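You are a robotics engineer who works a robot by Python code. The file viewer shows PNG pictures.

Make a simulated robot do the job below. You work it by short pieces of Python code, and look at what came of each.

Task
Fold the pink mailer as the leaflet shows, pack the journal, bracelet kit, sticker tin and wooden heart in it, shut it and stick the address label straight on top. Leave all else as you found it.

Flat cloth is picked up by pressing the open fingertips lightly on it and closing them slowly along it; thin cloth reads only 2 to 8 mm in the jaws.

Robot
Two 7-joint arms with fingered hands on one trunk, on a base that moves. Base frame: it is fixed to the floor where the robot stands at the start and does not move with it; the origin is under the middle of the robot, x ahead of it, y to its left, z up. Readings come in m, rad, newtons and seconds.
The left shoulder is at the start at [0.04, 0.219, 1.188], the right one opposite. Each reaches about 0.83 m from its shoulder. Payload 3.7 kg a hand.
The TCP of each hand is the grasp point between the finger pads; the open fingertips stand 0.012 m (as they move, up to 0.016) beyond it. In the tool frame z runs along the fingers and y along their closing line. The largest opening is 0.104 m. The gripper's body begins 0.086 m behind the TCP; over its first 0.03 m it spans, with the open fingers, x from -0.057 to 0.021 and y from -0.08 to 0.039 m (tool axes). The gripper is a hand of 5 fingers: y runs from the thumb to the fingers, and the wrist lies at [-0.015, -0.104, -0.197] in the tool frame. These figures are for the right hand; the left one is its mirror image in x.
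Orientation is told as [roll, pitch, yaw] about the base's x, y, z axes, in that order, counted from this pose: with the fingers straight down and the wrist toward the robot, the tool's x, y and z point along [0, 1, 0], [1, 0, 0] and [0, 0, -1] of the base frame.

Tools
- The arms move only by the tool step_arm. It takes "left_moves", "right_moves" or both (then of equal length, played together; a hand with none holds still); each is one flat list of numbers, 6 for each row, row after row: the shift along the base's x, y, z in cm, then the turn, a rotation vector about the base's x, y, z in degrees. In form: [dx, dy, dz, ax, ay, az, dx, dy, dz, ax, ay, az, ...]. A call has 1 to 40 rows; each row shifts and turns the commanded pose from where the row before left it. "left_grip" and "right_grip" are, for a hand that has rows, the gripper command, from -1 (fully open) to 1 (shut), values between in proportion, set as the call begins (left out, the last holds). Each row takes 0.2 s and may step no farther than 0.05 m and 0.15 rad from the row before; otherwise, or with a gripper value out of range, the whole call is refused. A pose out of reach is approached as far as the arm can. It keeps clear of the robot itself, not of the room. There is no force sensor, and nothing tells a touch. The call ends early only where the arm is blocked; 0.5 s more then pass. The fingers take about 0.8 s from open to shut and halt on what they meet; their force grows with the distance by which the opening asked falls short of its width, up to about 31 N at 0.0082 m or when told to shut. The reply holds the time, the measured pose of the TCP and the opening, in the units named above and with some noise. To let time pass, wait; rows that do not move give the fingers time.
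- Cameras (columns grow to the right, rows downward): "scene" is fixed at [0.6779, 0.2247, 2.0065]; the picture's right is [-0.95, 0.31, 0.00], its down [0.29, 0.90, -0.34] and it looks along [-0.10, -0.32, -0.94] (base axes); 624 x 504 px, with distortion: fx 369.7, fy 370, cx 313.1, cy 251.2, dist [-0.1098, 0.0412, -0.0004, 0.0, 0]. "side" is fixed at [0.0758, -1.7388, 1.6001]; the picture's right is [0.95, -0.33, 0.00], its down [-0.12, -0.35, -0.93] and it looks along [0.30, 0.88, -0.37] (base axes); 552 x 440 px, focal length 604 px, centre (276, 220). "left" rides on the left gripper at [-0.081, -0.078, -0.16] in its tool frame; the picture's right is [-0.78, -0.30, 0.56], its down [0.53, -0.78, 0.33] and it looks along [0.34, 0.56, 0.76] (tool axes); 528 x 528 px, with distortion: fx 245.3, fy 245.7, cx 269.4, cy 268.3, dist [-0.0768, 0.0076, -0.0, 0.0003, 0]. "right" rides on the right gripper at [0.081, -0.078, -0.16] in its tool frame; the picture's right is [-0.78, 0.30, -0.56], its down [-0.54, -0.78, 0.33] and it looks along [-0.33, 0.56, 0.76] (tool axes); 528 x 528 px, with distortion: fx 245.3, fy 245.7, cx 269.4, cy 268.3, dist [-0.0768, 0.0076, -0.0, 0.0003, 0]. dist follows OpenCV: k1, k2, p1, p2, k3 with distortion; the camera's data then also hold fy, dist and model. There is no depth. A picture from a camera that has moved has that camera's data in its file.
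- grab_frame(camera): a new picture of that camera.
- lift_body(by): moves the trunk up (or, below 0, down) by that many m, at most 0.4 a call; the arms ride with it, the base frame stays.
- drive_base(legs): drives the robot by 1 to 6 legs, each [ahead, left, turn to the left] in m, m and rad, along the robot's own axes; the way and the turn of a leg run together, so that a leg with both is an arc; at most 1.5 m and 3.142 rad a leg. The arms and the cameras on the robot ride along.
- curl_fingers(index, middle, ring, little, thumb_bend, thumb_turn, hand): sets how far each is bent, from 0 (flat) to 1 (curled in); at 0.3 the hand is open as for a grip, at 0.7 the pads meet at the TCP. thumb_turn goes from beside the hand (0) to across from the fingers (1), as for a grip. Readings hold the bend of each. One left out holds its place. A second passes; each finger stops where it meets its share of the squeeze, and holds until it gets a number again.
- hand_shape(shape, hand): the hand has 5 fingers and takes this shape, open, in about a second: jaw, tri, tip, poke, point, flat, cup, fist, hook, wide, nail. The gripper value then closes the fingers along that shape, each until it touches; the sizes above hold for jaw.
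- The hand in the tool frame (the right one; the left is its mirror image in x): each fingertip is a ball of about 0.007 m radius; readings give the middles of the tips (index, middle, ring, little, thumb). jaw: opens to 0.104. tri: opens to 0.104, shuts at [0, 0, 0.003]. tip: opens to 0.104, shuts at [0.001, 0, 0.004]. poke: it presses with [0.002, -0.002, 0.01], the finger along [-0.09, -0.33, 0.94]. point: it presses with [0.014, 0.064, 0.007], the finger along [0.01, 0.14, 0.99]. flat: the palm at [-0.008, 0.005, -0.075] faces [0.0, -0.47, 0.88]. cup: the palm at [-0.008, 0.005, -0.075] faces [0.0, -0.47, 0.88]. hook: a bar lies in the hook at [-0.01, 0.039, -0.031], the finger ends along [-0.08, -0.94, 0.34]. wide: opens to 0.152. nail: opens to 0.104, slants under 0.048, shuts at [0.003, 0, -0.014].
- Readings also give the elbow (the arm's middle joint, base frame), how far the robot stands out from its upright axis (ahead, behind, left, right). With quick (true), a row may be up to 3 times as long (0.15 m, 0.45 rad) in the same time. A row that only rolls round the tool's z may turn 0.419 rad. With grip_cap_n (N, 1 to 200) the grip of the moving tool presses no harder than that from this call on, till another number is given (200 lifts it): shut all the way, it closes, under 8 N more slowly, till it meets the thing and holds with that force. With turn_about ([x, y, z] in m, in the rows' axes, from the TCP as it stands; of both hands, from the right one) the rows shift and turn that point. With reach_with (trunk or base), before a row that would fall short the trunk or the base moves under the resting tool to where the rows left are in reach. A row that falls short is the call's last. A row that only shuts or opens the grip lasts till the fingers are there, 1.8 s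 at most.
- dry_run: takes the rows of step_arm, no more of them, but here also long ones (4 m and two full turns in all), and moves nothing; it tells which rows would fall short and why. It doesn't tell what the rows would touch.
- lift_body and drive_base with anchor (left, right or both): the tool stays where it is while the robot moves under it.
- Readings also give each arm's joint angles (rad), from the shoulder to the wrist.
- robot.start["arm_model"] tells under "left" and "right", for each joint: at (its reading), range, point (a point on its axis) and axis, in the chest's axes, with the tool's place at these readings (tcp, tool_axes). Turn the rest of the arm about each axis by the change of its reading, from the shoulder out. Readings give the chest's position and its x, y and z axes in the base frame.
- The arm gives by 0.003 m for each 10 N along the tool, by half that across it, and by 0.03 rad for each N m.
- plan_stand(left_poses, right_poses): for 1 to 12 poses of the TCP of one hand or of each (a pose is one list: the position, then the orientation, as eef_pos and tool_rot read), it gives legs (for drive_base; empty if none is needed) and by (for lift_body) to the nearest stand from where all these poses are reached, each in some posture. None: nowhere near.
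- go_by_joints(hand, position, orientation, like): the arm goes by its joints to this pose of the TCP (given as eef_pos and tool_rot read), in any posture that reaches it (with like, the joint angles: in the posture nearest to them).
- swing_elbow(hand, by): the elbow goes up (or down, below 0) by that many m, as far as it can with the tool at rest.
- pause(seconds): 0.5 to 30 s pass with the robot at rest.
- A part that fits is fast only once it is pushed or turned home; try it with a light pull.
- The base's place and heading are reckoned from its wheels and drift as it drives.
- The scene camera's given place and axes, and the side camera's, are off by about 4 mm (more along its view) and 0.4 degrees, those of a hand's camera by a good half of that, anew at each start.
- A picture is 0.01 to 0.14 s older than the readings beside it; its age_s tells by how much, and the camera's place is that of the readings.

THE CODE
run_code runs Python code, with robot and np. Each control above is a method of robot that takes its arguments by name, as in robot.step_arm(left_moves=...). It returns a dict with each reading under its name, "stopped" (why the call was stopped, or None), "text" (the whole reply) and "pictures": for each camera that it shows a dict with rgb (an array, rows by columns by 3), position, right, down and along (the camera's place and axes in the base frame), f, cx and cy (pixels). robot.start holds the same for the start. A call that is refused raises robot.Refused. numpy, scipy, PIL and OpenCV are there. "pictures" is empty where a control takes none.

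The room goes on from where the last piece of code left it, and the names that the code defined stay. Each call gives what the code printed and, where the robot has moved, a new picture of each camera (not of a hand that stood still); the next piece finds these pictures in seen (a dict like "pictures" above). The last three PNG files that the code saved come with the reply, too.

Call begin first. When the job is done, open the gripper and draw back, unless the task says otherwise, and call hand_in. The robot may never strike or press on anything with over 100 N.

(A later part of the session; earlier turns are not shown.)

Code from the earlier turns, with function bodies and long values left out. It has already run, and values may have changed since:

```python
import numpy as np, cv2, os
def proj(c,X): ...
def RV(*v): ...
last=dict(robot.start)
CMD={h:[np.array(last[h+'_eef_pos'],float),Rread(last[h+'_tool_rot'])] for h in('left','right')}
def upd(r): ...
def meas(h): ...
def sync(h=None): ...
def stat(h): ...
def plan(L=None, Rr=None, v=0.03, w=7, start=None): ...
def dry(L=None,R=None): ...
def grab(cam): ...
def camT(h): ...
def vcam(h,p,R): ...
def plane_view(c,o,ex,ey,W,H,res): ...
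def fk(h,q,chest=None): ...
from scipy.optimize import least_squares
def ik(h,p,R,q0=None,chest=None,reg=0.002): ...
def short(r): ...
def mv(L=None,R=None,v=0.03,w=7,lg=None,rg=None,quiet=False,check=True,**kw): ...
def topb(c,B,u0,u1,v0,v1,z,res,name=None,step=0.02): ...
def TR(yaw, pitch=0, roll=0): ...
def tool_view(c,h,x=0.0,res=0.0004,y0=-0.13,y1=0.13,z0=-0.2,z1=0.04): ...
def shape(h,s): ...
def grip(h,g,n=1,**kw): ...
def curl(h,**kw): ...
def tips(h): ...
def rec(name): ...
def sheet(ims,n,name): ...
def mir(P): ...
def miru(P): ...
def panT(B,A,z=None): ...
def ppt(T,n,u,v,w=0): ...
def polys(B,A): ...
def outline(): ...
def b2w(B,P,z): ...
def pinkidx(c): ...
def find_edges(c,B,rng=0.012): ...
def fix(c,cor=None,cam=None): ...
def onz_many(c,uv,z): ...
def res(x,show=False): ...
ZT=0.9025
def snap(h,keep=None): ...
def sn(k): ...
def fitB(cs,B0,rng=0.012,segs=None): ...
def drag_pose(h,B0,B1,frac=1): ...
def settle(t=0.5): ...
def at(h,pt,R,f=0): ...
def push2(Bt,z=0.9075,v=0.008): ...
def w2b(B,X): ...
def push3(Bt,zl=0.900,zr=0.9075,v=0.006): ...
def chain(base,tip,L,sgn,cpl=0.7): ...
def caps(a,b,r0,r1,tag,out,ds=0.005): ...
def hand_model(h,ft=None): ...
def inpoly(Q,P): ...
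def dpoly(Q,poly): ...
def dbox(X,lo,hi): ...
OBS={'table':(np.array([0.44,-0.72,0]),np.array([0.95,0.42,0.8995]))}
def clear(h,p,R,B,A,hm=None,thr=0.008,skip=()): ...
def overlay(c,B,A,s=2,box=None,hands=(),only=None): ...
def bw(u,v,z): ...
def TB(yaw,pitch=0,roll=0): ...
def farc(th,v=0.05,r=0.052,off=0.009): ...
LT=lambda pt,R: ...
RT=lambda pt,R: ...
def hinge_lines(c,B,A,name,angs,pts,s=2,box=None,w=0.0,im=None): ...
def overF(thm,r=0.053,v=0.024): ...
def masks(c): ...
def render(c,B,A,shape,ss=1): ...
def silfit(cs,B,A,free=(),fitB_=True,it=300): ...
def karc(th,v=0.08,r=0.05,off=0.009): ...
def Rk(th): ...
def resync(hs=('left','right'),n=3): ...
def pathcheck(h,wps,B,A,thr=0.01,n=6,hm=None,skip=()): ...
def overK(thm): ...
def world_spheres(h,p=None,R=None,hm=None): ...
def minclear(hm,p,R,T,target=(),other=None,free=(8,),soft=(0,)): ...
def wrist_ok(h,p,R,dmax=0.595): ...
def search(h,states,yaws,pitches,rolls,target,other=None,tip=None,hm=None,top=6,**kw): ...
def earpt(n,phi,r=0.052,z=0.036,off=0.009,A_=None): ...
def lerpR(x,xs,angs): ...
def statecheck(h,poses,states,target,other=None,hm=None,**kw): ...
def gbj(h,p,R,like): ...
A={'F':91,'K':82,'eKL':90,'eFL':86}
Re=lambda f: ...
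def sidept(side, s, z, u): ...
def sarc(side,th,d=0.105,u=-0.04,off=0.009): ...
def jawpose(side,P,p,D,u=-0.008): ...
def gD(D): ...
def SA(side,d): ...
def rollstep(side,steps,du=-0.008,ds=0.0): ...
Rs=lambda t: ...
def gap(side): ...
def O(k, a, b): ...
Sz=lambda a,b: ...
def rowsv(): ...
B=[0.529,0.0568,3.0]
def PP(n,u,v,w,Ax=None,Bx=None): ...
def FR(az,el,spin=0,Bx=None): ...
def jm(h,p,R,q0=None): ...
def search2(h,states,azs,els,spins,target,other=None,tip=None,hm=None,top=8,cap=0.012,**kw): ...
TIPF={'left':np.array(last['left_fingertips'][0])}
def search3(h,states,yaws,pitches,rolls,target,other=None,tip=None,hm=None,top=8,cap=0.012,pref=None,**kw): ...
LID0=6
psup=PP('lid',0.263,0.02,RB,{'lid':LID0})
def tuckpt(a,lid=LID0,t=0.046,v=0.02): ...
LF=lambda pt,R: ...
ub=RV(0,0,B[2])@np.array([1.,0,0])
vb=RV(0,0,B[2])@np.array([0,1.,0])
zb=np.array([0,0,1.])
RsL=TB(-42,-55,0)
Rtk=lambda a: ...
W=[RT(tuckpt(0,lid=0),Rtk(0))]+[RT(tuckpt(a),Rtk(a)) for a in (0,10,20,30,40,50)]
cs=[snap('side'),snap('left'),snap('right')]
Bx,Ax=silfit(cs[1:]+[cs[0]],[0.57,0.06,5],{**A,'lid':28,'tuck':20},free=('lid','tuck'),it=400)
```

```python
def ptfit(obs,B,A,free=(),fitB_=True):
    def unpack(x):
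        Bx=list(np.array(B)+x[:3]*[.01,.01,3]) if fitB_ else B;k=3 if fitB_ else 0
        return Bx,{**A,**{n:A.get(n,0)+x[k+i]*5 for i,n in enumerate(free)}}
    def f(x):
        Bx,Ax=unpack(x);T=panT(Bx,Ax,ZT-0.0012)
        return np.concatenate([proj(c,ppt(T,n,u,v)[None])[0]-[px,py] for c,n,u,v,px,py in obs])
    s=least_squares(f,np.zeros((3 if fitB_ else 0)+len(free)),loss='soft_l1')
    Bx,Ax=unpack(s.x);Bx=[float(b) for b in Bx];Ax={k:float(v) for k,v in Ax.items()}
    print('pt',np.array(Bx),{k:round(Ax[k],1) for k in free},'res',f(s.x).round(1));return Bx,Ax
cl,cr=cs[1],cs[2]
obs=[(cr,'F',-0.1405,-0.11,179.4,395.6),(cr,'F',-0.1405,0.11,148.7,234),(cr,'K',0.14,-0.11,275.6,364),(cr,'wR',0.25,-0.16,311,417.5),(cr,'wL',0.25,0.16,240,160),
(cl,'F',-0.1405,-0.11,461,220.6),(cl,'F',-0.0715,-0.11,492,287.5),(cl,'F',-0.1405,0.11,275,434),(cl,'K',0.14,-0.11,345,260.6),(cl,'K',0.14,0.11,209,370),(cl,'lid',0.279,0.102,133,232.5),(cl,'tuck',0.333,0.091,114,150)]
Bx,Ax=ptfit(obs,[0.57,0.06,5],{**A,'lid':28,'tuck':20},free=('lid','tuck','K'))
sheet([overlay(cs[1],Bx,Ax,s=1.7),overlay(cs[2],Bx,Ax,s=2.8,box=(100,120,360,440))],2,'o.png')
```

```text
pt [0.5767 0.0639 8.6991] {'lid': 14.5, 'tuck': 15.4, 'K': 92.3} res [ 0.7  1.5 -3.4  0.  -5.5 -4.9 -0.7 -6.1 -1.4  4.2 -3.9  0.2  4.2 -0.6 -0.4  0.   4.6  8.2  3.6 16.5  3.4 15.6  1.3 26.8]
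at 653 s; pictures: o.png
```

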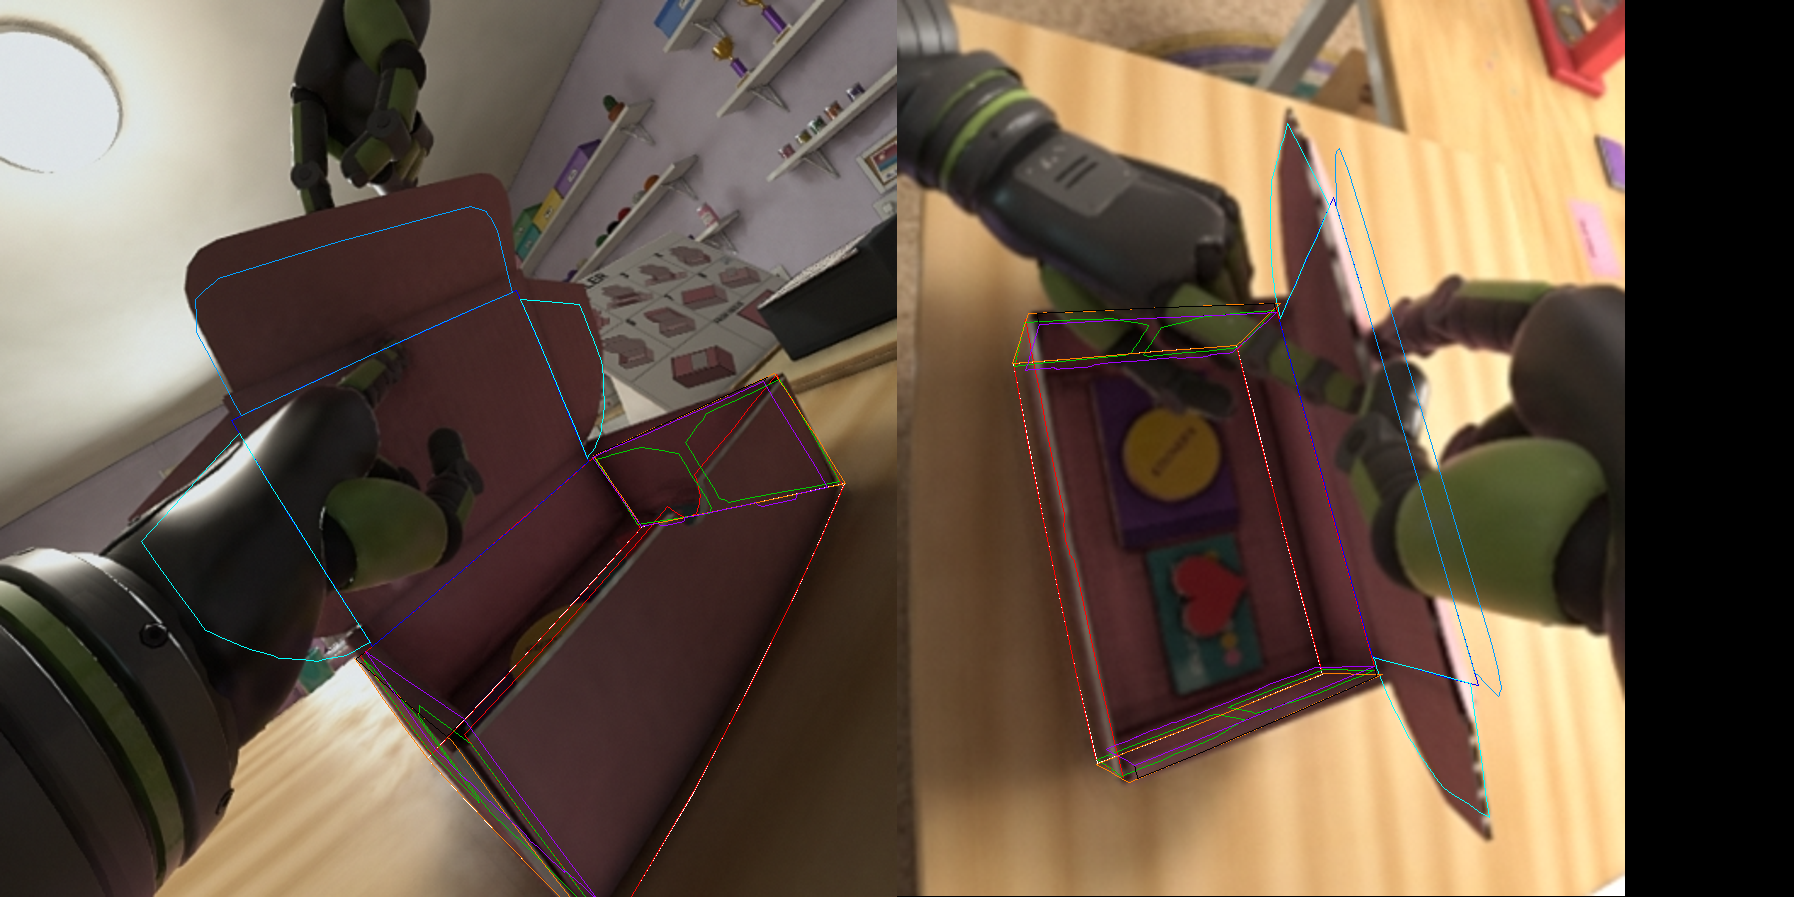

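```python
pR,RR_=CMD['right']
W=[(pR+np.array([0.012,0,0.002]),RR_),(pR+np.array([0.03,0,0.004]),RR_),(pR+np.array([0.05,0,0.006]),RR_),(pR+np.array([0.08,0,0.008]),RR_),(pR+np.array([0.11,0,0.012]),RR_),(pR+np.array([0.125,0,0.03]),RR_),(pR+np.array([0.125,0,0.075]),RR_)]
mv(R=W,v=0.006)
cs=[snap('side'),snap('left'),snap('right')]
```

```text
right pos [0.6721 0.0205 1.2215] rpy [ 0.1  3.6 57.9] err mm [-0.2  1.7 -0.7] deg [-0.2  0.2 -0.1] w 0.0 elb [0.4201, -0.2039, 1.2796]
at 661 s; pictures: scene, right, left, side
```

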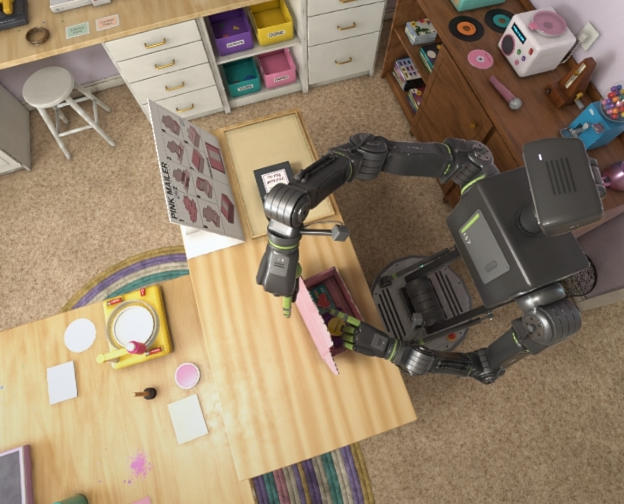

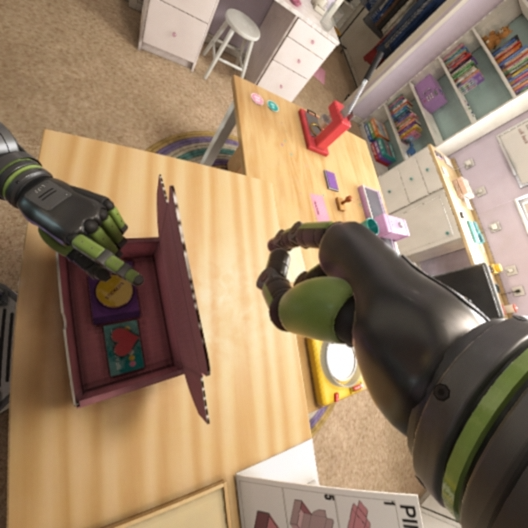

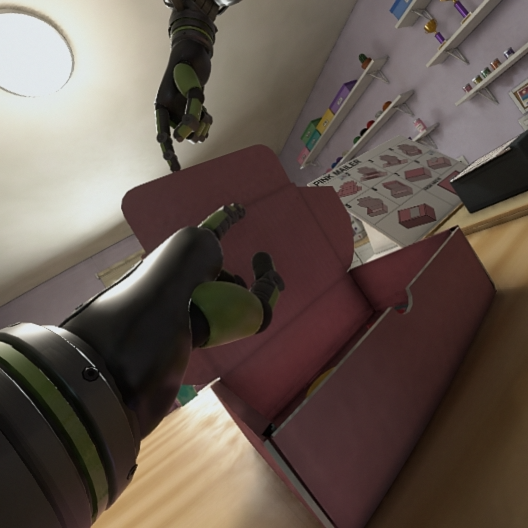

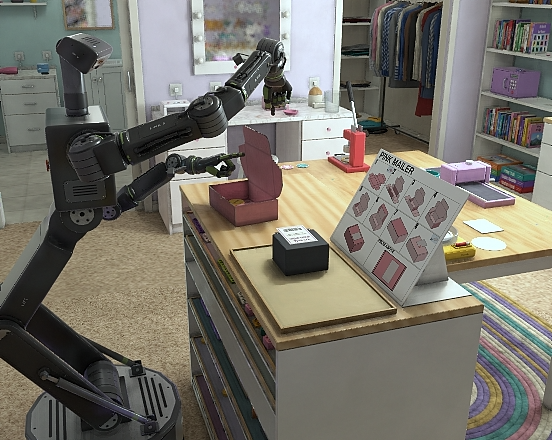

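```python
mv(L=[LF(psup-0.01*ub+0.07*vb+0.01*zb,TB(-50,-52,0)),LF(psup-0.02*ub+0.20*vb+0.03*zb,TB(-50,-30,0)),(np.array([0.52,0.32,1.13]),TR(-35))])
mv(R=[(np.array([0.65,-0.15,1.23]),TR(50)),(np.array([0.52,-0.17,1.20]),TR(35)),(np.array([0.50,-0.17,1.12]),TR(30))])
settle(0.5)
cs=[snap('side'),snap('left'),snap('right')]
Bx,Ax=silfit(cs[1:],[0.577,0.064,8.7],{**A,'lid':8,'tuck':4},free=('lid','tuck'),it=400)
sheet([overlay(cs[1],Bx,Ax,s=3,box=(220,0,500,270)),overlay(cs[2],Bx,Ax,s=3,box=(40,0,350,290))],2,'o.png')
```

```text
left pos [0.5194 0.3213 1.1321] rpy [ -0.2   0.1 -34.8] err mm [-0.6  1.3  2.1] deg [-0.2  0.2  0.2] w 0.0506 elb [0.2918, 0.5384, 1.1254]
right pos [ 0.4988 -0.1692  1.1189] rpy [-0.   0.1 30.1] err mm [-1.2  0.8 -1.1] deg [-0.   0.   0.1] w 0.0 elb [0.2525, -0.4483, 1.1984]
sil [0.5827 0.0623 8.1296] {'F': 88, 'K': 86, 'eKL': 90, 'eFL': 90, 'eKR': 90, 'eFR': 90, 'oR': 90, 'sR': 90, 'iR': 90, 'oL': 90, 'sL': 90, 'iL': 90, 'lid': np.float64(12.6), 'tuck': np.float64(-1.1)} 140
at 668 s; pictures: scene, right, left, side, o.png
```

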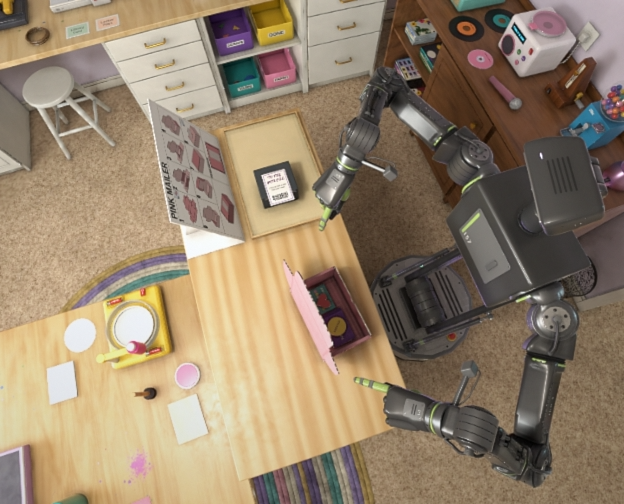

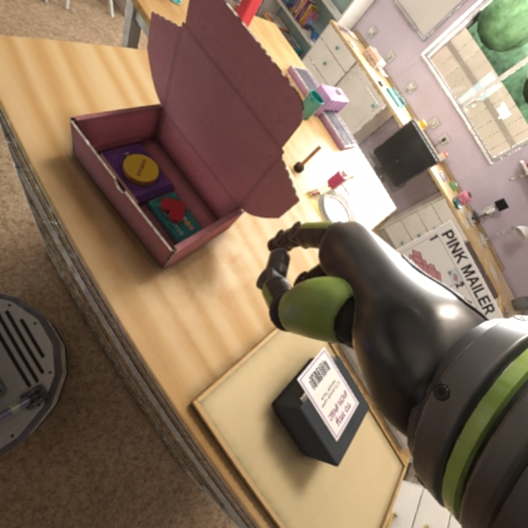

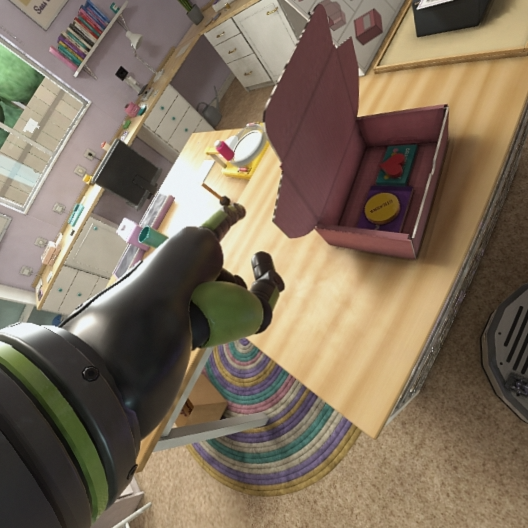

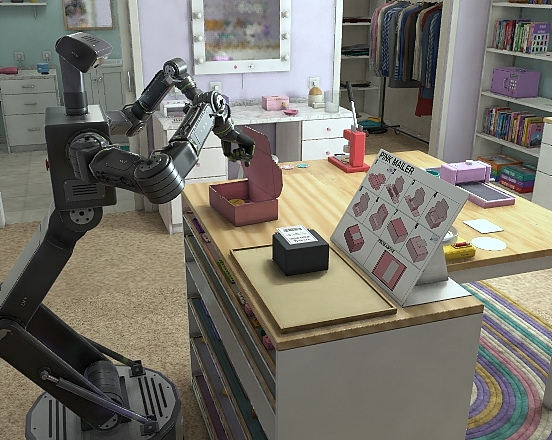

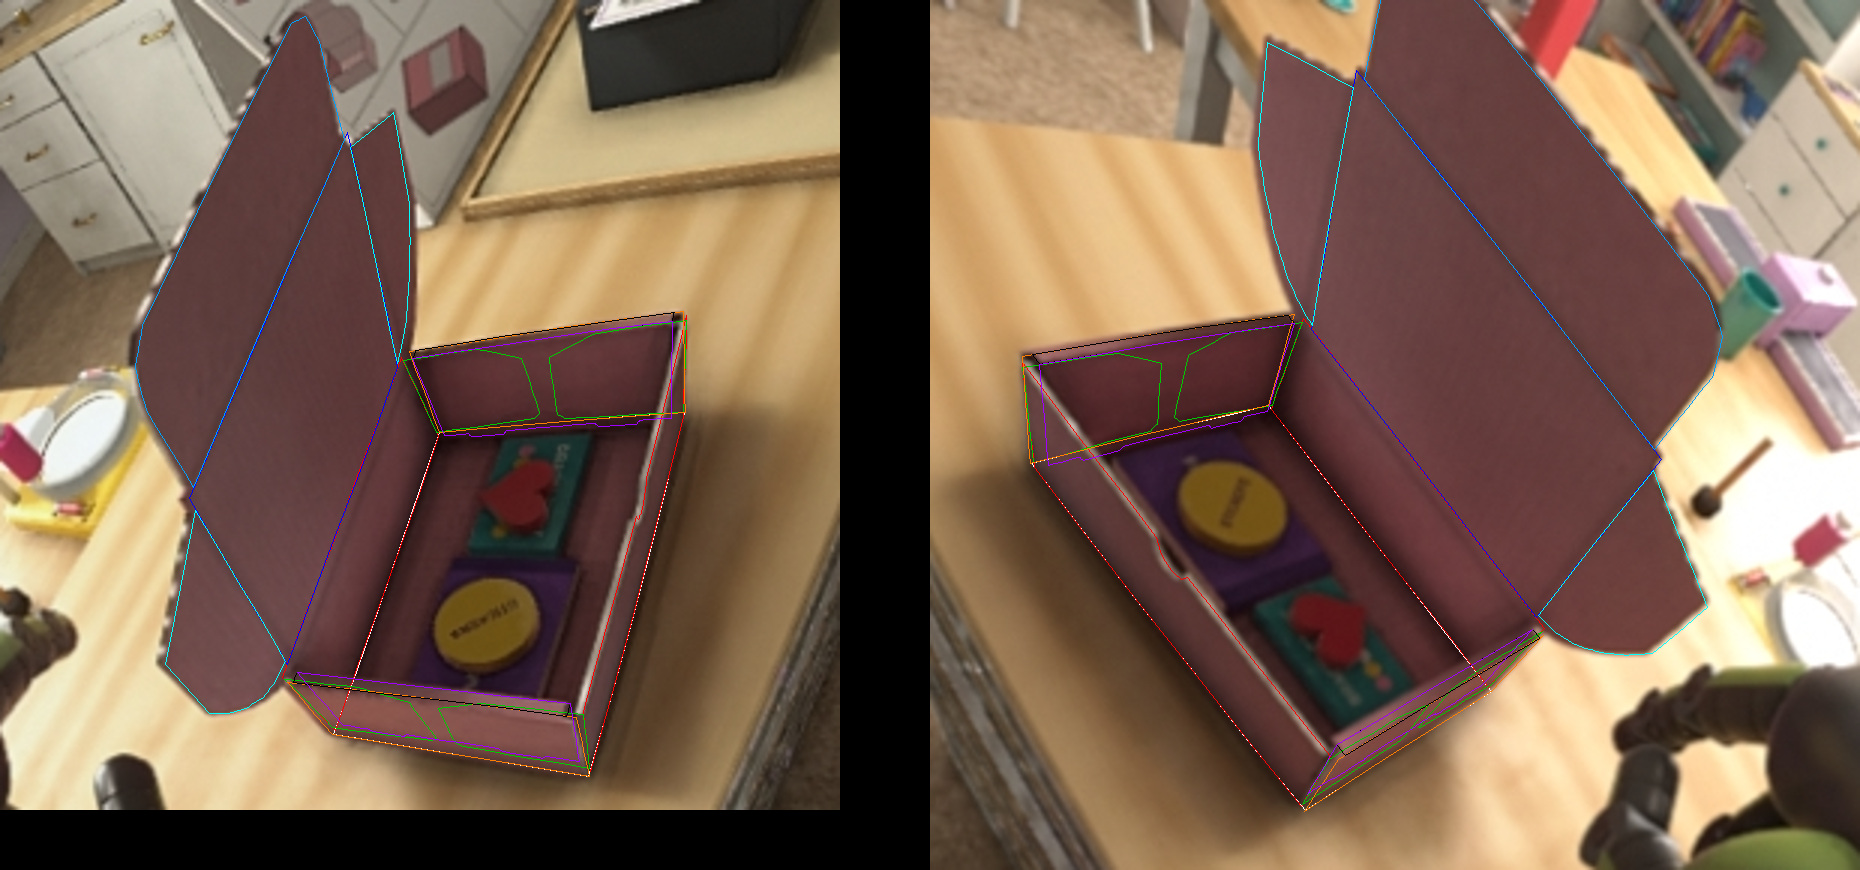

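```python
Bx,Ax=silfit(cs[1:],Bx,{**Ax,'K':87,'lid':11,'tuck':2},free=('lid','tuck','K'),it=500)
B=[float(b) for b in Bx];A={k:float(v) for k,v in Ax.items()}
ub=RV(0,0,B[2])@np.array([1.,0,0]); vb=RV(0,0,B[2])@np.array([0,1.,0])
shape('left','tri'); grip('left',0.45,2)
print(last['left_fingertips'],last['left_grip_width'])
def pinch_pose(Ax,beta,t=0.045,v=0.05,lead=0):
    T=panT(B,Ax,ZT-0.0012)['tuck'];T2=panT(B,{**Ax,'tuck':Ax['tuck']+lead},ZT-0.0012)['tuck']
    U,V,Wn=T2[:3,0],T2[:3,1],T2[:3,2];b=np.radians(beta)
    y=-Wn;z=-np.cos(b)*U-np.sin(b)*V;x=np.cross(y,z)
    return (T@np.array([0.279+t,v,0,1]))[:3],np.c_[x,y,z]
for beta in (0,20,35,50,65):
    print('beta',beta);q=None
    for a in (0,25,50,75,100,110):
        Ax={**A,'lid':6,'tuck':a};p,R=pinch_pose(Ax,beta)
        q,e,m=jm('left',p,R,q);c_=minclear(hand_model('left'),p,R,panT(B,Ax,ZT-0.0012),('tuck',),free=(8,9,12,0,1,4))
        print('  ',a,q.round(2),'e%.3f m%.2f'%(e,m),round(c_[0]*1000),c_[1],(p+R@np.array([0.015,-0.104,-0.197])).round(2))
```

```text
sil [0.5854 0.0628 8.0128] {'F': 88, 'K': np.float64(88.9), 'eKL': 90, 'eFL': 90, 'eKR': 90, 'eFR': 90, 'oR': 90, 'sR': 90, 'iR': 90, 'oL': 90, 'sL': 90, 'iL': 90, 'lid': np.float64(9.9), 'tuck': np.float64(-2.6)} 220
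[[-0.0071, 0.0215, 0.0051], [0.0093, 0.0208, 0.0041], [0.0251, -0.0073, -0.0555], [0.0366, -0.0084, -0.0616], [-0.0003, -0.022, 0.0025]] 0.0259
beta 0
   0 [ 1.5   0.24 -0.93  1.59  0.71 -1.94  1.04] e0.000 m0.07 16 tuck:ring [0.51 0.12 1.34]
   25 [ 1.41  0.35 -1.1   1.99  0.33 -1.89  1.22] e0.000 m0.11 16 tuck:ring [0.43 0.11 1.27]
   50 [ 1.34  0.41 -1.42  2.17 -0.23 -1.86  1.39] e0.000 m0.14 16 tuck:ring [0.38 0.1  1.16]
   75 [ 1.29  0.41 -1.76  2.07 -0.83 -1.87  1.57] e0.000 m0.13 16 tuck:ring [0.38 0.1  1.05]
   100 [ 1.25  0.34 -1.98  1.72 -1.26 -1.97  1.78] e0.000 m0.04 2 table:wrist [0.43 0.11 0.95]
   110 [ 1.19  0.3  -1.97  1.52 -1.42 -1.99  1.85] e0.000 m0.02 -33 table:wrist [0.46 0.11 0.91]
beta 20
   0 [ 1.33  0.35 -0.74  1.74  0.77 -1.76  1.15] e0.000 m0.25 8 tuck:ring [0.51 0.18 1.32]
   25 [ 1.18  0.47 -0.86  2.12  0.36 -1.6   1.24] e0.000 m0.40 8 tuck:ring [0.43 0.17 1.25]
   50 [ 0.99  0.56 -1.07  2.28 -0.27 -1.38  1.34] e0.000 m0.24 8 tuck:ring [0.39 0.17 1.15]
   75 [ 0.86  0.63 -1.3   2.16 -1.02 -1.19  1.66] e0.000 m0.36 8 tuck:ring [0.39 0.17 1.05]
   100 [ 0.9   0.59 -1.51  1.81 -1.64 -1.33  2.05] e0.000 m0.68 -3 F:wrist [0.44 0.17 0.95]
   110 [ 0.92  0.54 -1.55  1.62 -1.82 -1.44  2.16] e0.000 m0.57 -33 oL:wrist [0.47 0.18 0.92]
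beta 35
   0 [ 1.17  0.41 -0.59  1.83  0.81 -1.59  1.2 ] e0.000 m0.42 1 tuck:ring [0.5  0.23 1.3 ]
   25 [ 0.96  0.51 -0.65  2.15  0.42 -1.34  1.2 ] e0.000 m0.36 1 tuck:ring [0.43 0.22 1.23]
   50 [ 0.67  0.55 -0.7   2.27 -0.14 -0.94  1.2 ] e0.000 m0.25 1 tuck:ring [0.4  0.21 1.14]
   75 [ 0.23  0.27 -0.44  2.13 -0.65 -0.23  1.06] e0.000 m0.38 1 tuck:ring [0.41 0.22 1.04]
   100 [ 0.14 -0.02 -0.17  1.79 -0.54  0.6   0.59] e0.000 m0.38 1 tuck:ring [0.46 0.22 0.96]
   110 [ 0.21 -0.05 -0.12  1.62 -0.51  0.88  0.47] e0.000 m0.35 -14 table:wrist [0.49 0.23 0.93]
beta 50
   0 [ 0.99  0.42 -0.44  1.89  0.85 -1.41  1.22] e0.000 m0.60 -4 tuck:ring [0.5  0.26 1.26]
   25 [ 0.75  0.48 -0.45  2.13  0.55 -1.07  1.1 ] e0.000 m0.39 -4 tuck:ring [0.45 0.26 1.2 ]
   50 [ 0.48  0.48 -0.45  2.18  0.24 -0.58  0.92] e0.000 m0.33 -4 tuck:ring [0.43 0.25 1.12]
   75 [ 0.31  0.42 -0.43  2.02  0.04  0.03  0.71] e0.000 m0.49 -4 tuck:ring [0.44 0.26 1.03]
   100 [ 0.33  0.36 -0.43  1.71 -0.08  0.64  0.5 ] e0.000 m0.76 -4 tuck:ring [0.49 0.26 0.97]
   110 [ 0.38  0.33 -0.44  1.55 -0.12  0.88  0.43] e0.000 m0.73 -4 tuck:ring [0.52 0.27 0.95]
beta 65
   0 [ 0.8   0.37 -0.28  1.91  0.89 -1.22  1.19] e0.000 m0.60 -6 tuck:ring [0.5  0.29 1.21]
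   25 [ 0.59  0.41 -0.29  2.05  0.79 -0.83  0.9 ] e0.000 m0.46 -6 tuck:ring [0.47 0.28 1.16]
   50 [ 0.49  0.58 -0.47  2.03  0.76 -0.23  0.66] e0.000 m0.48 -6 tuck:ring [0.46 0.28 1.09]
   75 [ 0.54  0.68 -0.7   1.86  0.5   0.35  0.61] e0.000 m0.66 -6 tuck:ring [0.48 0.29 1.03]
   100 [ 0.62  0.61 -0.8   1.57  0.26  0.84  0.5 ] e0.000 m0.94 -6 tuck:ring [0.53 0.29 0.98]
   110 [ 0.67  0.57 -0.82  1.43  0.18  1.02  0.44] e0.000 m0.97 -6 tuck:ring [0.55 0.3  0.97]
at 671 s; pictures: scene, left, side
```

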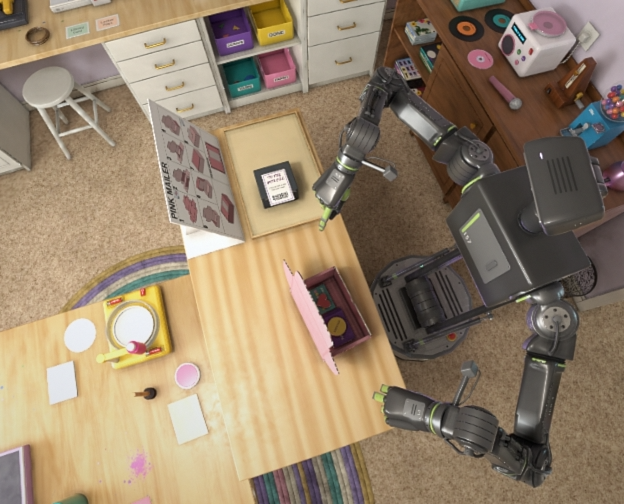

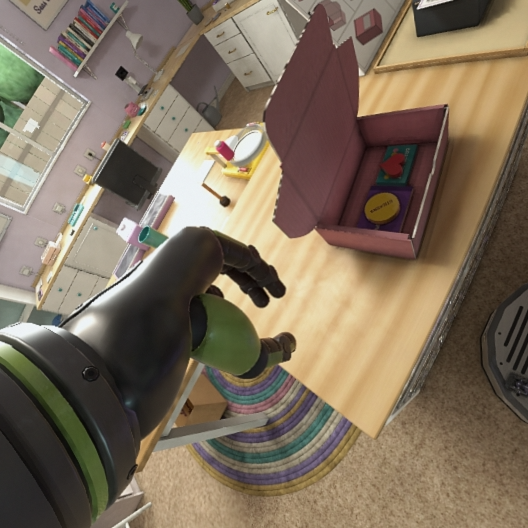

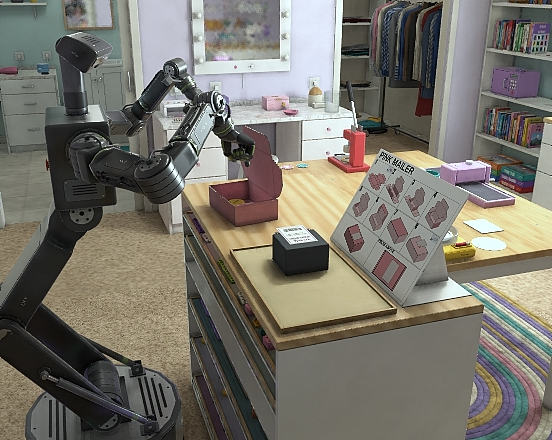

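```python
A['tuck']=0.0;A['lid']=9.3
def forearm_clear(h,q=None):
    P,RR,pts,_=fk(h,last[h+'_joint angles'] if q is None else q)
    X=np.linspace(pts[3],pts[5],12);return (dbox(X,*OBS['table'])-0.045).min(),pts[3]
hmL=hand_model('left')
for beta,v in ((60,0.075),(70,0.075),(70,0.08)):
    print('beta',beta,v);q=None
    for a,l in ((0,9.3),(25,6),(50,3),(75,3),(95,3)):
        Ax={**A,'lid':l,'tuck':a};p,R=pinch_pose(Ax,beta,t=0.040,v=v)
        q,e,m=jm('left',p,R,q);c_=minclear(hmL,p,R,panT(B,Ax,ZT-0.0012),('tuck',),free=(8,9,12,0,1,4))
        print('  ',a,q.round(2),'e%.3f m%.2f'%(e,m),round(c_[0]*1000),c_[1],(p+R@np.array([0.015,-0.104,-0.197])).round(2),forearm_clear('left',q))
c=cs[2]
topb(cs[1],B,-0.09,0.09,-0.13,0.13,0.9265,0.0003,'t.png')
st=[(bw(-0.003,0.038,0.031),{**A,'lid':l,'tuck':a}) for l,a in ((9,0),(3,95),(25,60))]
search3('right',st,range(15,91,15),(-10,0,10),(-10,0,10),(),top=8,cap=0.015,pref=(45,5,0));
```

```text
beta 60 0.075
   0 [ 0.78  0.44 -0.26  1.98  0.9  -1.25  1.14] e0.000 m0.53 16 tuck:ring [0.48 0.3  1.22] (np.float64(0.09367842509568446), array([0.3327, 0.4095, 0.9873]))
   25 [ 0.59  0.46 -0.26  2.08  0.79 -0.9   0.89] e0.000 m0.43 16 tuck:ring [0.46 0.3  1.17] (np.float64(0.10467882901836838), array([0.2915, 0.4154, 0.9528]))
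   50 [ 0.46  0.56 -0.36  2.06  0.77 -0.39  0.63] e0.000 m0.45 16 tuck:ring [0.46 0.3  1.1 ] (np.float64(0.10571900708698624), array([0.254 , 0.4418, 0.9446]))
   75 [ 0.47  0.69 -0.6   1.91  0.55  0.24  0.57] e0.000 m0.60 16 tuck:ring [0.47 0.3  1.04] (np.float64(0.07515928185446198), array([0.245 , 0.4736, 0.9643]))
   95 [ 0.53  0.66 -0.69  1.69  0.35  0.66  0.5 ] e0.000 m0.82 16 tuck:ring [0.51 0.31 0.99] (np.float64(0.03851192799079822), array([0.2593, 0.4638, 0.9647]))
beta 70 0.075
   0 [ 0.66  0.38 -0.17  1.97  0.96 -1.14  1.08] e0.000 m0.54 15 tuck:ring [0.49 0.32 1.18] (np.float64(0.09145013012976073), array([0.3139, 0.3931, 0.959 ]))
   25 [ 0.51  0.39 -0.17  2.01  1.01 -0.79  0.71] e0.000 m0.50 15 tuck:ring [0.47 0.31 1.14] (np.float64(0.095896256803412), array([0.278 , 0.3969, 0.9334]))
   50 [ 0.4   0.32 -0.13  1.95  1.4  -0.56 -0.06] e0.000 m0.57 15 tuck:ring [0.48 0.32 1.08] (np.float64(0.07854462519110567), array([0.2511, 0.3766, 0.9096]))
   75 [ 0.35  0.02  0.1   1.77  1.85 -0.88 -1.01] e0.000 m0.43 15 tuck:ring [0.5  0.32 1.03] (np.float64(0.039522234908394765), array([0.245 , 0.2893, 0.8901]))
   95 [ 0.42 -0.05  0.2   1.56  2.04 -1.19 -1.51] e0.000 m0.35 15 tuck:ring [0.54 0.32 0.99] (np.float64(0.013265557902293112), array([0.2644, 0.2669, 0.8996]))
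beta 70 0.08
   0 [ 0.66  0.39 -0.16  1.97  0.98 -1.13  1.08] e0.000 m0.54 19 tuck:ring [0.48 0.32 1.18] (np.float64(0.09300094127660709), array([0.3122, 0.3969, 0.9594]))
   25 [ 0.51  0.4  -0.16  2.01  1.02 -0.79  0.7 ] e0.000 m0.50 19 tuck:ring [0.47 0.32 1.14] (np.float64(0.09704645393685081), array([0.2763, 0.3993, 0.9334]))
   50 [ 0.39  0.31 -0.11  1.95  1.41 -0.58 -0.07] e0.000 m0.57 19 tuck:ring [0.48 0.32 1.08] (np.float64(0.07858644557481968), array([0.2498, 0.375 , 0.9084]))
   75 [ 0.35  0.03  0.12  1.78  1.85 -0.9  -1.01] e0.000 m0.43 19 tuck:ring [0.5  0.32 1.03] (np.float64(0.03969298342420684), array([0.2449, 0.2901, 0.89  ]))
   95 [ 0.42 -0.05  0.21  1.56  2.04 -1.2  -1.5 ] e0.000 m0.35 18 wL:little [0.54 0.33 0.99] (np.float64(0.013423493939067103), array([0.2645, 0.2681, 0.8996]))
[13.7, 60, -10, 10, 'lid:palm'] q [ 1.15  0.62 -1.25  1.6   1.66 -0.91 -0.36] e0.000 m0.92 wrist [ 0.56 -0.11  1.09]
[11.8, 60, -10, 0, 'tuck:wrist'] q [ 1.21  0.67 -1.35  1.74  1.44 -0.8  -0.2 ] e0.000 m0.77 wrist [ 0.53 -0.09  1.1 ]
[10.9, 15, 10, 10, 'F:thumb'] q [ 1.35  0.49 -1.42  1.88  1.09 -1.28  1.07] e0.000 m0.64 wrist [ 0.48 -0.01  1.15]
[10.2, 15, 10, 0, 'F:thumb'] q [ 1.42  0.41 -1.48  1.87  1.04 -1.41  1.07] e0.000 m0.60 wrist [0.47 0.02 1.16]
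[9.4, 30, 10, -10, 'tuck:wrist'] q [ 1.46  0.4  -1.52  1.86  1.03 -1.38  0.75] e0.000 m0.63 wrist [0.47 0.02 1.16]
[8.8, 15, 10, -10, 'F:thumb'] q [ 1.47  0.32 -1.54  1.85  0.99 -1.53  1.07] e0.000 m0.48 wrist [0.46 0.05 1.16]
[7.6, 60, -10, -10, 'F:thumb'] q [ 1.25  0.69 -1.42  1.87  1.13 -0.76  0.01] e0.000 m0.64 wrist [ 0.5  -0.08  1.1 ]
[5.9, 75, -10, -10, 'tuck:wrist'] q [ 1.19  0.63 -1.3   1.67  1.55 -0.84 -0.6 ] e0.000 m0.85 wrist [ 0.55 -0.1   1.1 ]
at 671 s; pictures: t.png
```

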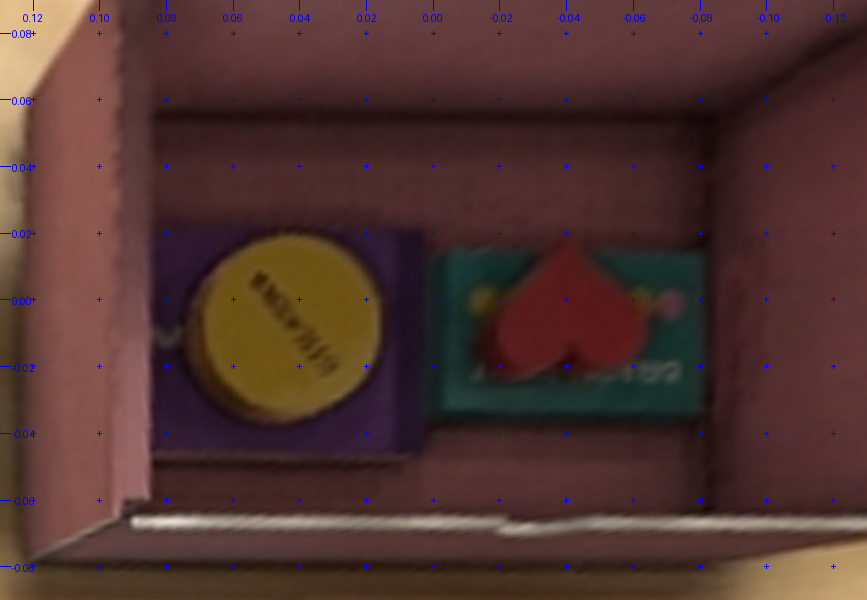

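```python
def lid_at(a): return float(np.interp(a,[0,25,50,100],[9.3,6,3,3]))
arc=[pinch_pose({**A,'lid':lid_at(a),'tuck':a},60,t=0.040,v=0.075) for a in (0,25,50,75,95)]
othL=np.concatenate([world_spheres('left',p,R,hmL) for p,R in arc])
st=[(bw(-0.009,0.036,0.031),{**A,'lid':l,'tuck':a}) for l,a in ((9,0),(3,95),(8,60))]
out=search3('right',st,range(15,76,10),(-5,0,5,10),(-10,-5,0,5,10),(),other=othL,top=8,cap=0.013,pref=(45,8,0));
```

```text
[18.9, 45, 10, 0, 'F:thumb'] q [ 1.42  0.51 -1.45  1.76  1.29 -1.19  0.34] e0.000 m0.76 wrist [ 0.52 -0.02  1.16]
[17.2, 45, 10, -5, 'F:thumb'] q [ 1.44  0.49 -1.48  1.8   1.21 -1.21  0.38] e0.000 m0.71 wrist [ 0.5  -0.01  1.16]
[20.6, 45, 10, 5, 'F:thumb'] q [ 1.4   0.52 -1.43  1.71  1.38 -1.17  0.3 ] e0.000 m0.80 wrist [ 0.53 -0.03  1.15]
[13.9, 45, 5, 5, 'F:thumb'] q [ 1.35  0.57 -1.42  1.78  1.32 -1.08  0.31] e0.000 m0.74 wrist [ 0.52 -0.05  1.14]
[14.1, 35, 10, 0, 'F:thumb'] q [ 1.42  0.5  -1.46  1.82  1.19 -1.24  0.61] e0.000 m0.69 wrist [ 0.5  -0.01  1.16]
[15.6, 45, 10, -10, 'F:thumb'] q [ 1.45  0.48 -1.5   1.84  1.13 -1.25  0.42] e0.000 m0.67 wrist [ 0.49 -0.    1.16]
[13.6, 45, 10, 10, 'tuck:wrist'] q [ 1.37  0.53 -1.4   1.67  1.46 -1.16  0.26] e0.000 m0.84 wrist [ 0.54 -0.05  1.15]
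[15.5, 45, 5, 10, 'F:thumb'] q [ 1.33  0.58 -1.39  1.73  1.41 -1.06  0.26] e0.000 m0.78 wrist [ 0.53 -0.06  1.14]
at 671 s; pictures: none, as the robot has not moved
```

```python
RhR=TB(45,8,3)
W=[RT(bw(-0.03,-0.03,0.16),RhR),RT(bw(-0.012,0.034,0.11),RhR),RT(bw(-0.009,0.036,0.040),RhR)]
pathcheck('right',W,B,A,thr=0.015)
mv(R=W[:2]); mv(R=W[2],v=0.015)
for z in (0.036,0.033,0.030,0.027):
    mv(R=RT(bw(-0.009,0.036,z),RhR),quiet=True); settle(0.5)
    print(z,(meas('right')[0]-CMD['right'][0])*1000,w2b(B,tips('right')[0]),last['right_fingertips'][0])
```

```text
right near: {}
right pos [0.5425 0.0396 1.0204] rpy [ 3.1  8.1 52.9] err mm [-0.3  2.5 -0. ] deg [-0.1  0.2 -0.1] w 0.0 elb [0.4032, -0.3042, 1.1755]
right pos [0.5471 0.0414 0.949 ] rpy [ 3.1  8.1 52.9] err mm [ 1.6  1.9 -1.4] deg [-0.1  0.2 -0.1] w 0.0 elb [0.3993, -0.3053, 1.1384]
0.036 [ 0.2055  1.3736 -1.231 ] [[-0.0078  0.0365  0.0345]] [0.013, 0.0622, 0.0001]
0.033 [ 0.2055  2.0736 -2.331 ] [[-0.0077  0.0372  0.0304]] [0.013, 0.0622, 0.0001]
0.03 [-0.2945  2.8736 -1.531 ] [[-0.0084  0.0397  0.0292]] [0.0144, 0.063, -0.001]
0.027 [-0.1945  2.4736  0.669 ] [[-0.0092  0.0384  0.028 ]] [0.0142, 0.0619, 0.0002]
at 680 s; pictures: scene, right, side
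```

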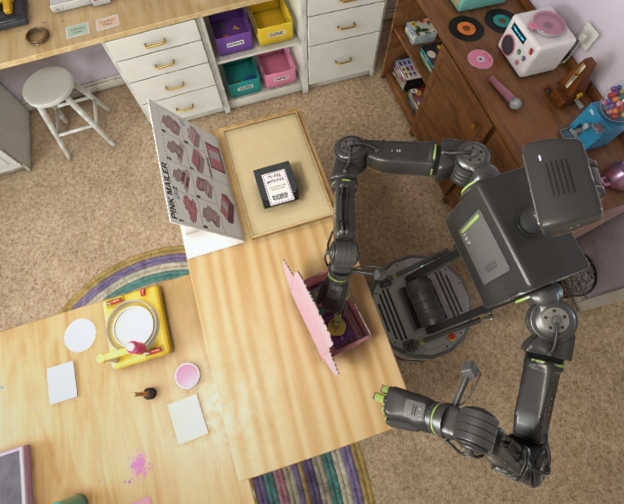

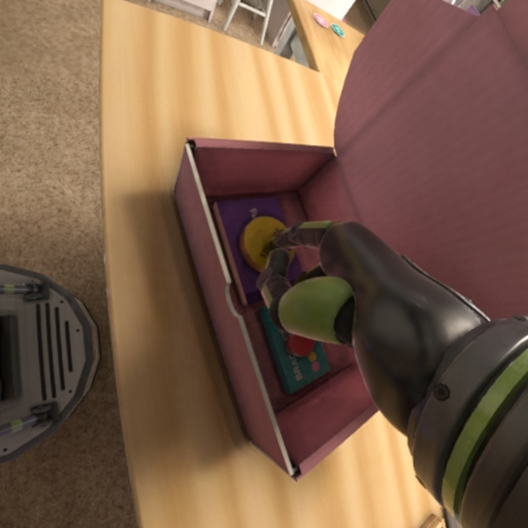

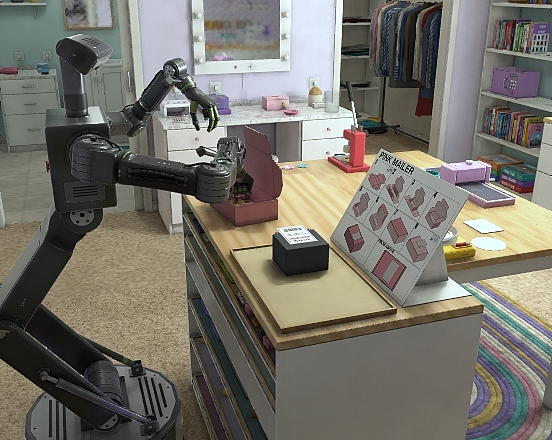

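```python
mv(R=RT(bw(-0.009,0.036,0.0245),RhR)); 
p,R=pinch_pose({**A,'lid':9.3,'tuck':0},60,t=0.040,v=0.075)
grip('left',0.25,1)
W=[(p-0.10*R[:,2]-0.02*ub,R),(p-0.05*R[:,2],R),(p,R)]
pathcheck('left',W,B,A,thr=0.012)
mv(L=W[:2]); mv(L=W[2],v=0.012); settle(0.5)
stat('left');stat('right')
T=panT(B,A,ZT-0.0012)['tuck']
print((tips('left')-T[:3,3])@T[:3,:3])
cs=[snap('side'),snap('left'),snap('right')]
sheet([overlay(cs[1],B,A,s=1.7),overlay(cs[2],B,A,s=1.7)],2,'o.png')
```

```text
right pos [0.5455 0.0422 0.9363] rpy [ 3.   7.2 53. ] err mm [0.  2.7 1.4] deg [ 0.6 -0.4 -0. ] w 0.0 elb [0.398, -0.3053, 1.13]
left near: {}
left pos [0.6093 0.1859 1.1703] rpy [-59.9  -8.3   7.8] err mm [-2.7 -0.1 -1.4] deg [ 0.1 -0.  -0.2] w 0.0379 elb [0.3135, 0.4857, 1.0377]
left pos [0.621  0.1428 1.1481] rpy [-59.9  -8.3   7.9] err mm [-0.6 -0.9  1.2] deg [ 0.1  0.  -0.1] w 0.0379 elb [0.3287, 0.4588, 1.0215]
left pos [0.6212 0.143  1.1478] rpy [-60.   -8.3   7.7] err mm [-0.4 -0.7  0.9] deg [ 0.  -0.1 -0.3] w 0.0379 elb [0.329, 0.4587, 1.0211]
right pos [0.5455 0.0419 0.9352] rpy [ 3.2  7.2 53.1] err mm [0.  2.4 0.3] deg [ 0.8 -0.4  0. ] w 0.0 elb [0.3985, -0.307, 1.1317]
[[ 0.3248  0.0657 -0.0256]
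 [ 0.31    0.0755 -0.0259]
 [ 0.3259  0.1351  0.0073]
 [ 0.319   0.1461  0.0083]
 [ 0.3182  0.0723  0.0288]]
at 686 s; pictures: scene, left, side, o.png
```

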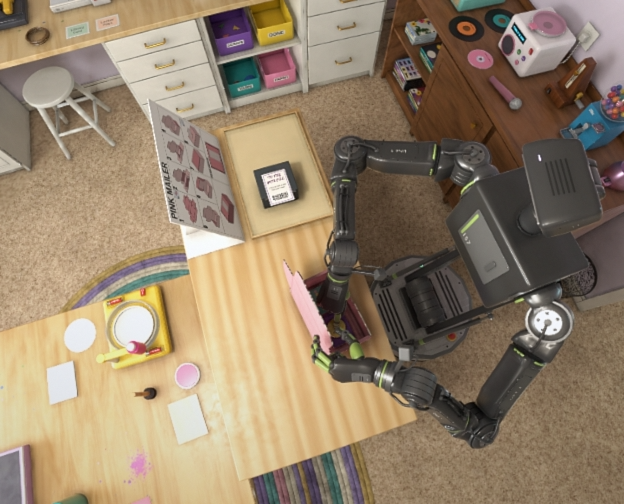

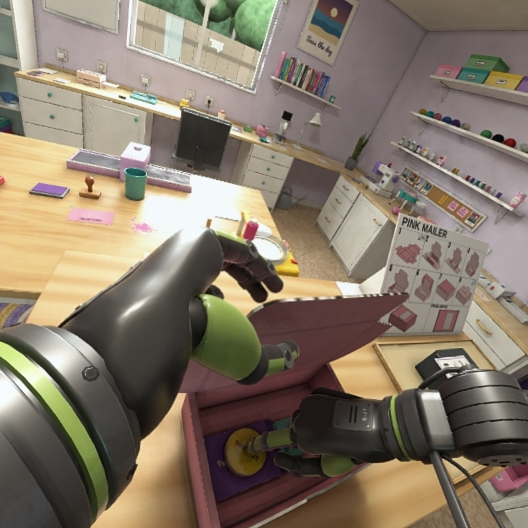

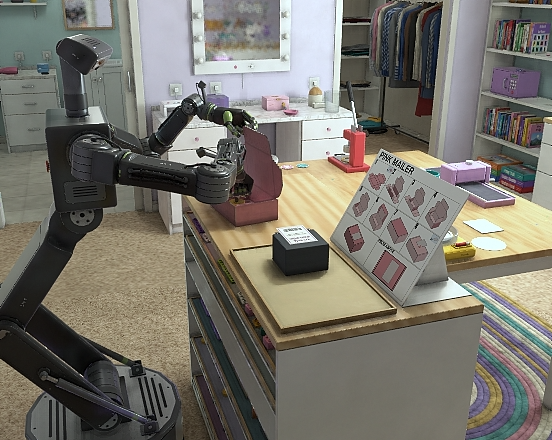

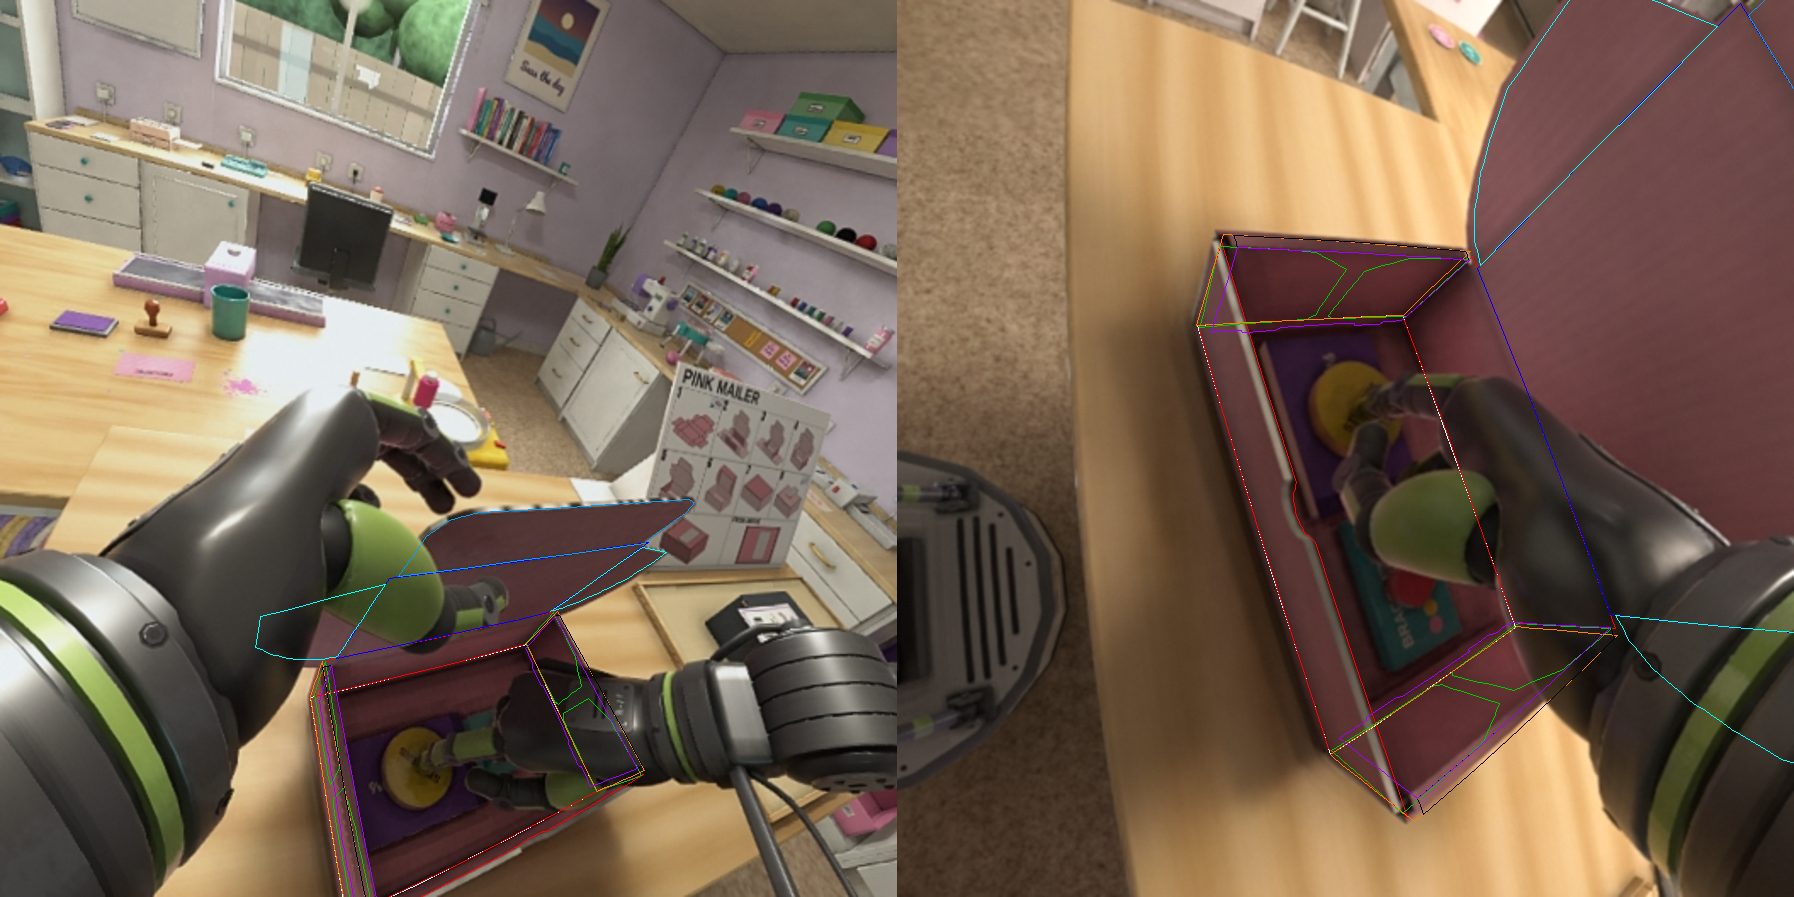

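```python
mv(R=RT(bw(-0.009,0.036,0.021),RhR)); print(last['right_fingertips'][0],w2b(B,tips('right')[0]))
grip('left',1,4,grip_cap_n=25); stat('left'); print(last['left_fingertips'])
W=[pinch_pose({**A,'lid':lid_at(a),'tuck':a},60,t=0.040,v=0.075,lead=3) for a in (5,10,15,20,25,30,35,40,45)]
mv(L=W,v=0.01,w=5)
print(last['left_fingertips'],last['left_joint angles'])
Ax={**A,'lid':lid_at(45),'tuck':45}
cs=[snap('side'),snap('left'),snap('right')]
sheet([overlay(cs[1],B,Ax,s=1.7),overlay(cs[2],B,Ax,s=1.7)],2,'o.png')
```

```text
right pos [0.5451 0.0435 0.9358] rpy [ 3.2  6.7 53. ] err mm [-0.4  4.   4.4] deg [ 1.2 -0.6 -0. ] w 0.0 elb [0.3989, -0.3062, 1.1295]
[0.0132, 0.0643, -0.0011] [[-0.0065  0.0411  0.0276]]
left pos [0.621  0.1432 1.1481] rpy [-60.   -8.3   7.8] err mm [-0.6 -0.5  1.2] deg [-0.  -0.1 -0.2] w 0.0 elb [0.329, 0.4587, 1.0211]
[[-0.0072, 0.0059, 0.0037], [0.0087, 0.0055, 0.0046], [0.0253, -0.0079, -0.0619], [0.0366, -0.0071, -0.0667], [-0.0001, -0.0054, 0.0025]]
left pos [0.6091 0.1446 1.1377] rpy [-60.  -50.8   8.2] err mm [-2.6  2.3  2. ] deg [ 0.  -0.2  0.1] w 0.0 elb [0.2618, 0.4653, 0.9649]
[[-0.0125, 0.009, 0.0042], [0.0085, 0.0014, 0.0027], [0.0246, -0.0039, -0.065], [0.0372, -0.0064, -0.0699], [-0.0067, -0.0055, 0.0035]] [0.525, 0.663, -0.436, 2.089, 0.607, -0.37, 0.904]
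at 692 s; pictures: scene, right, left, side, o.png
```

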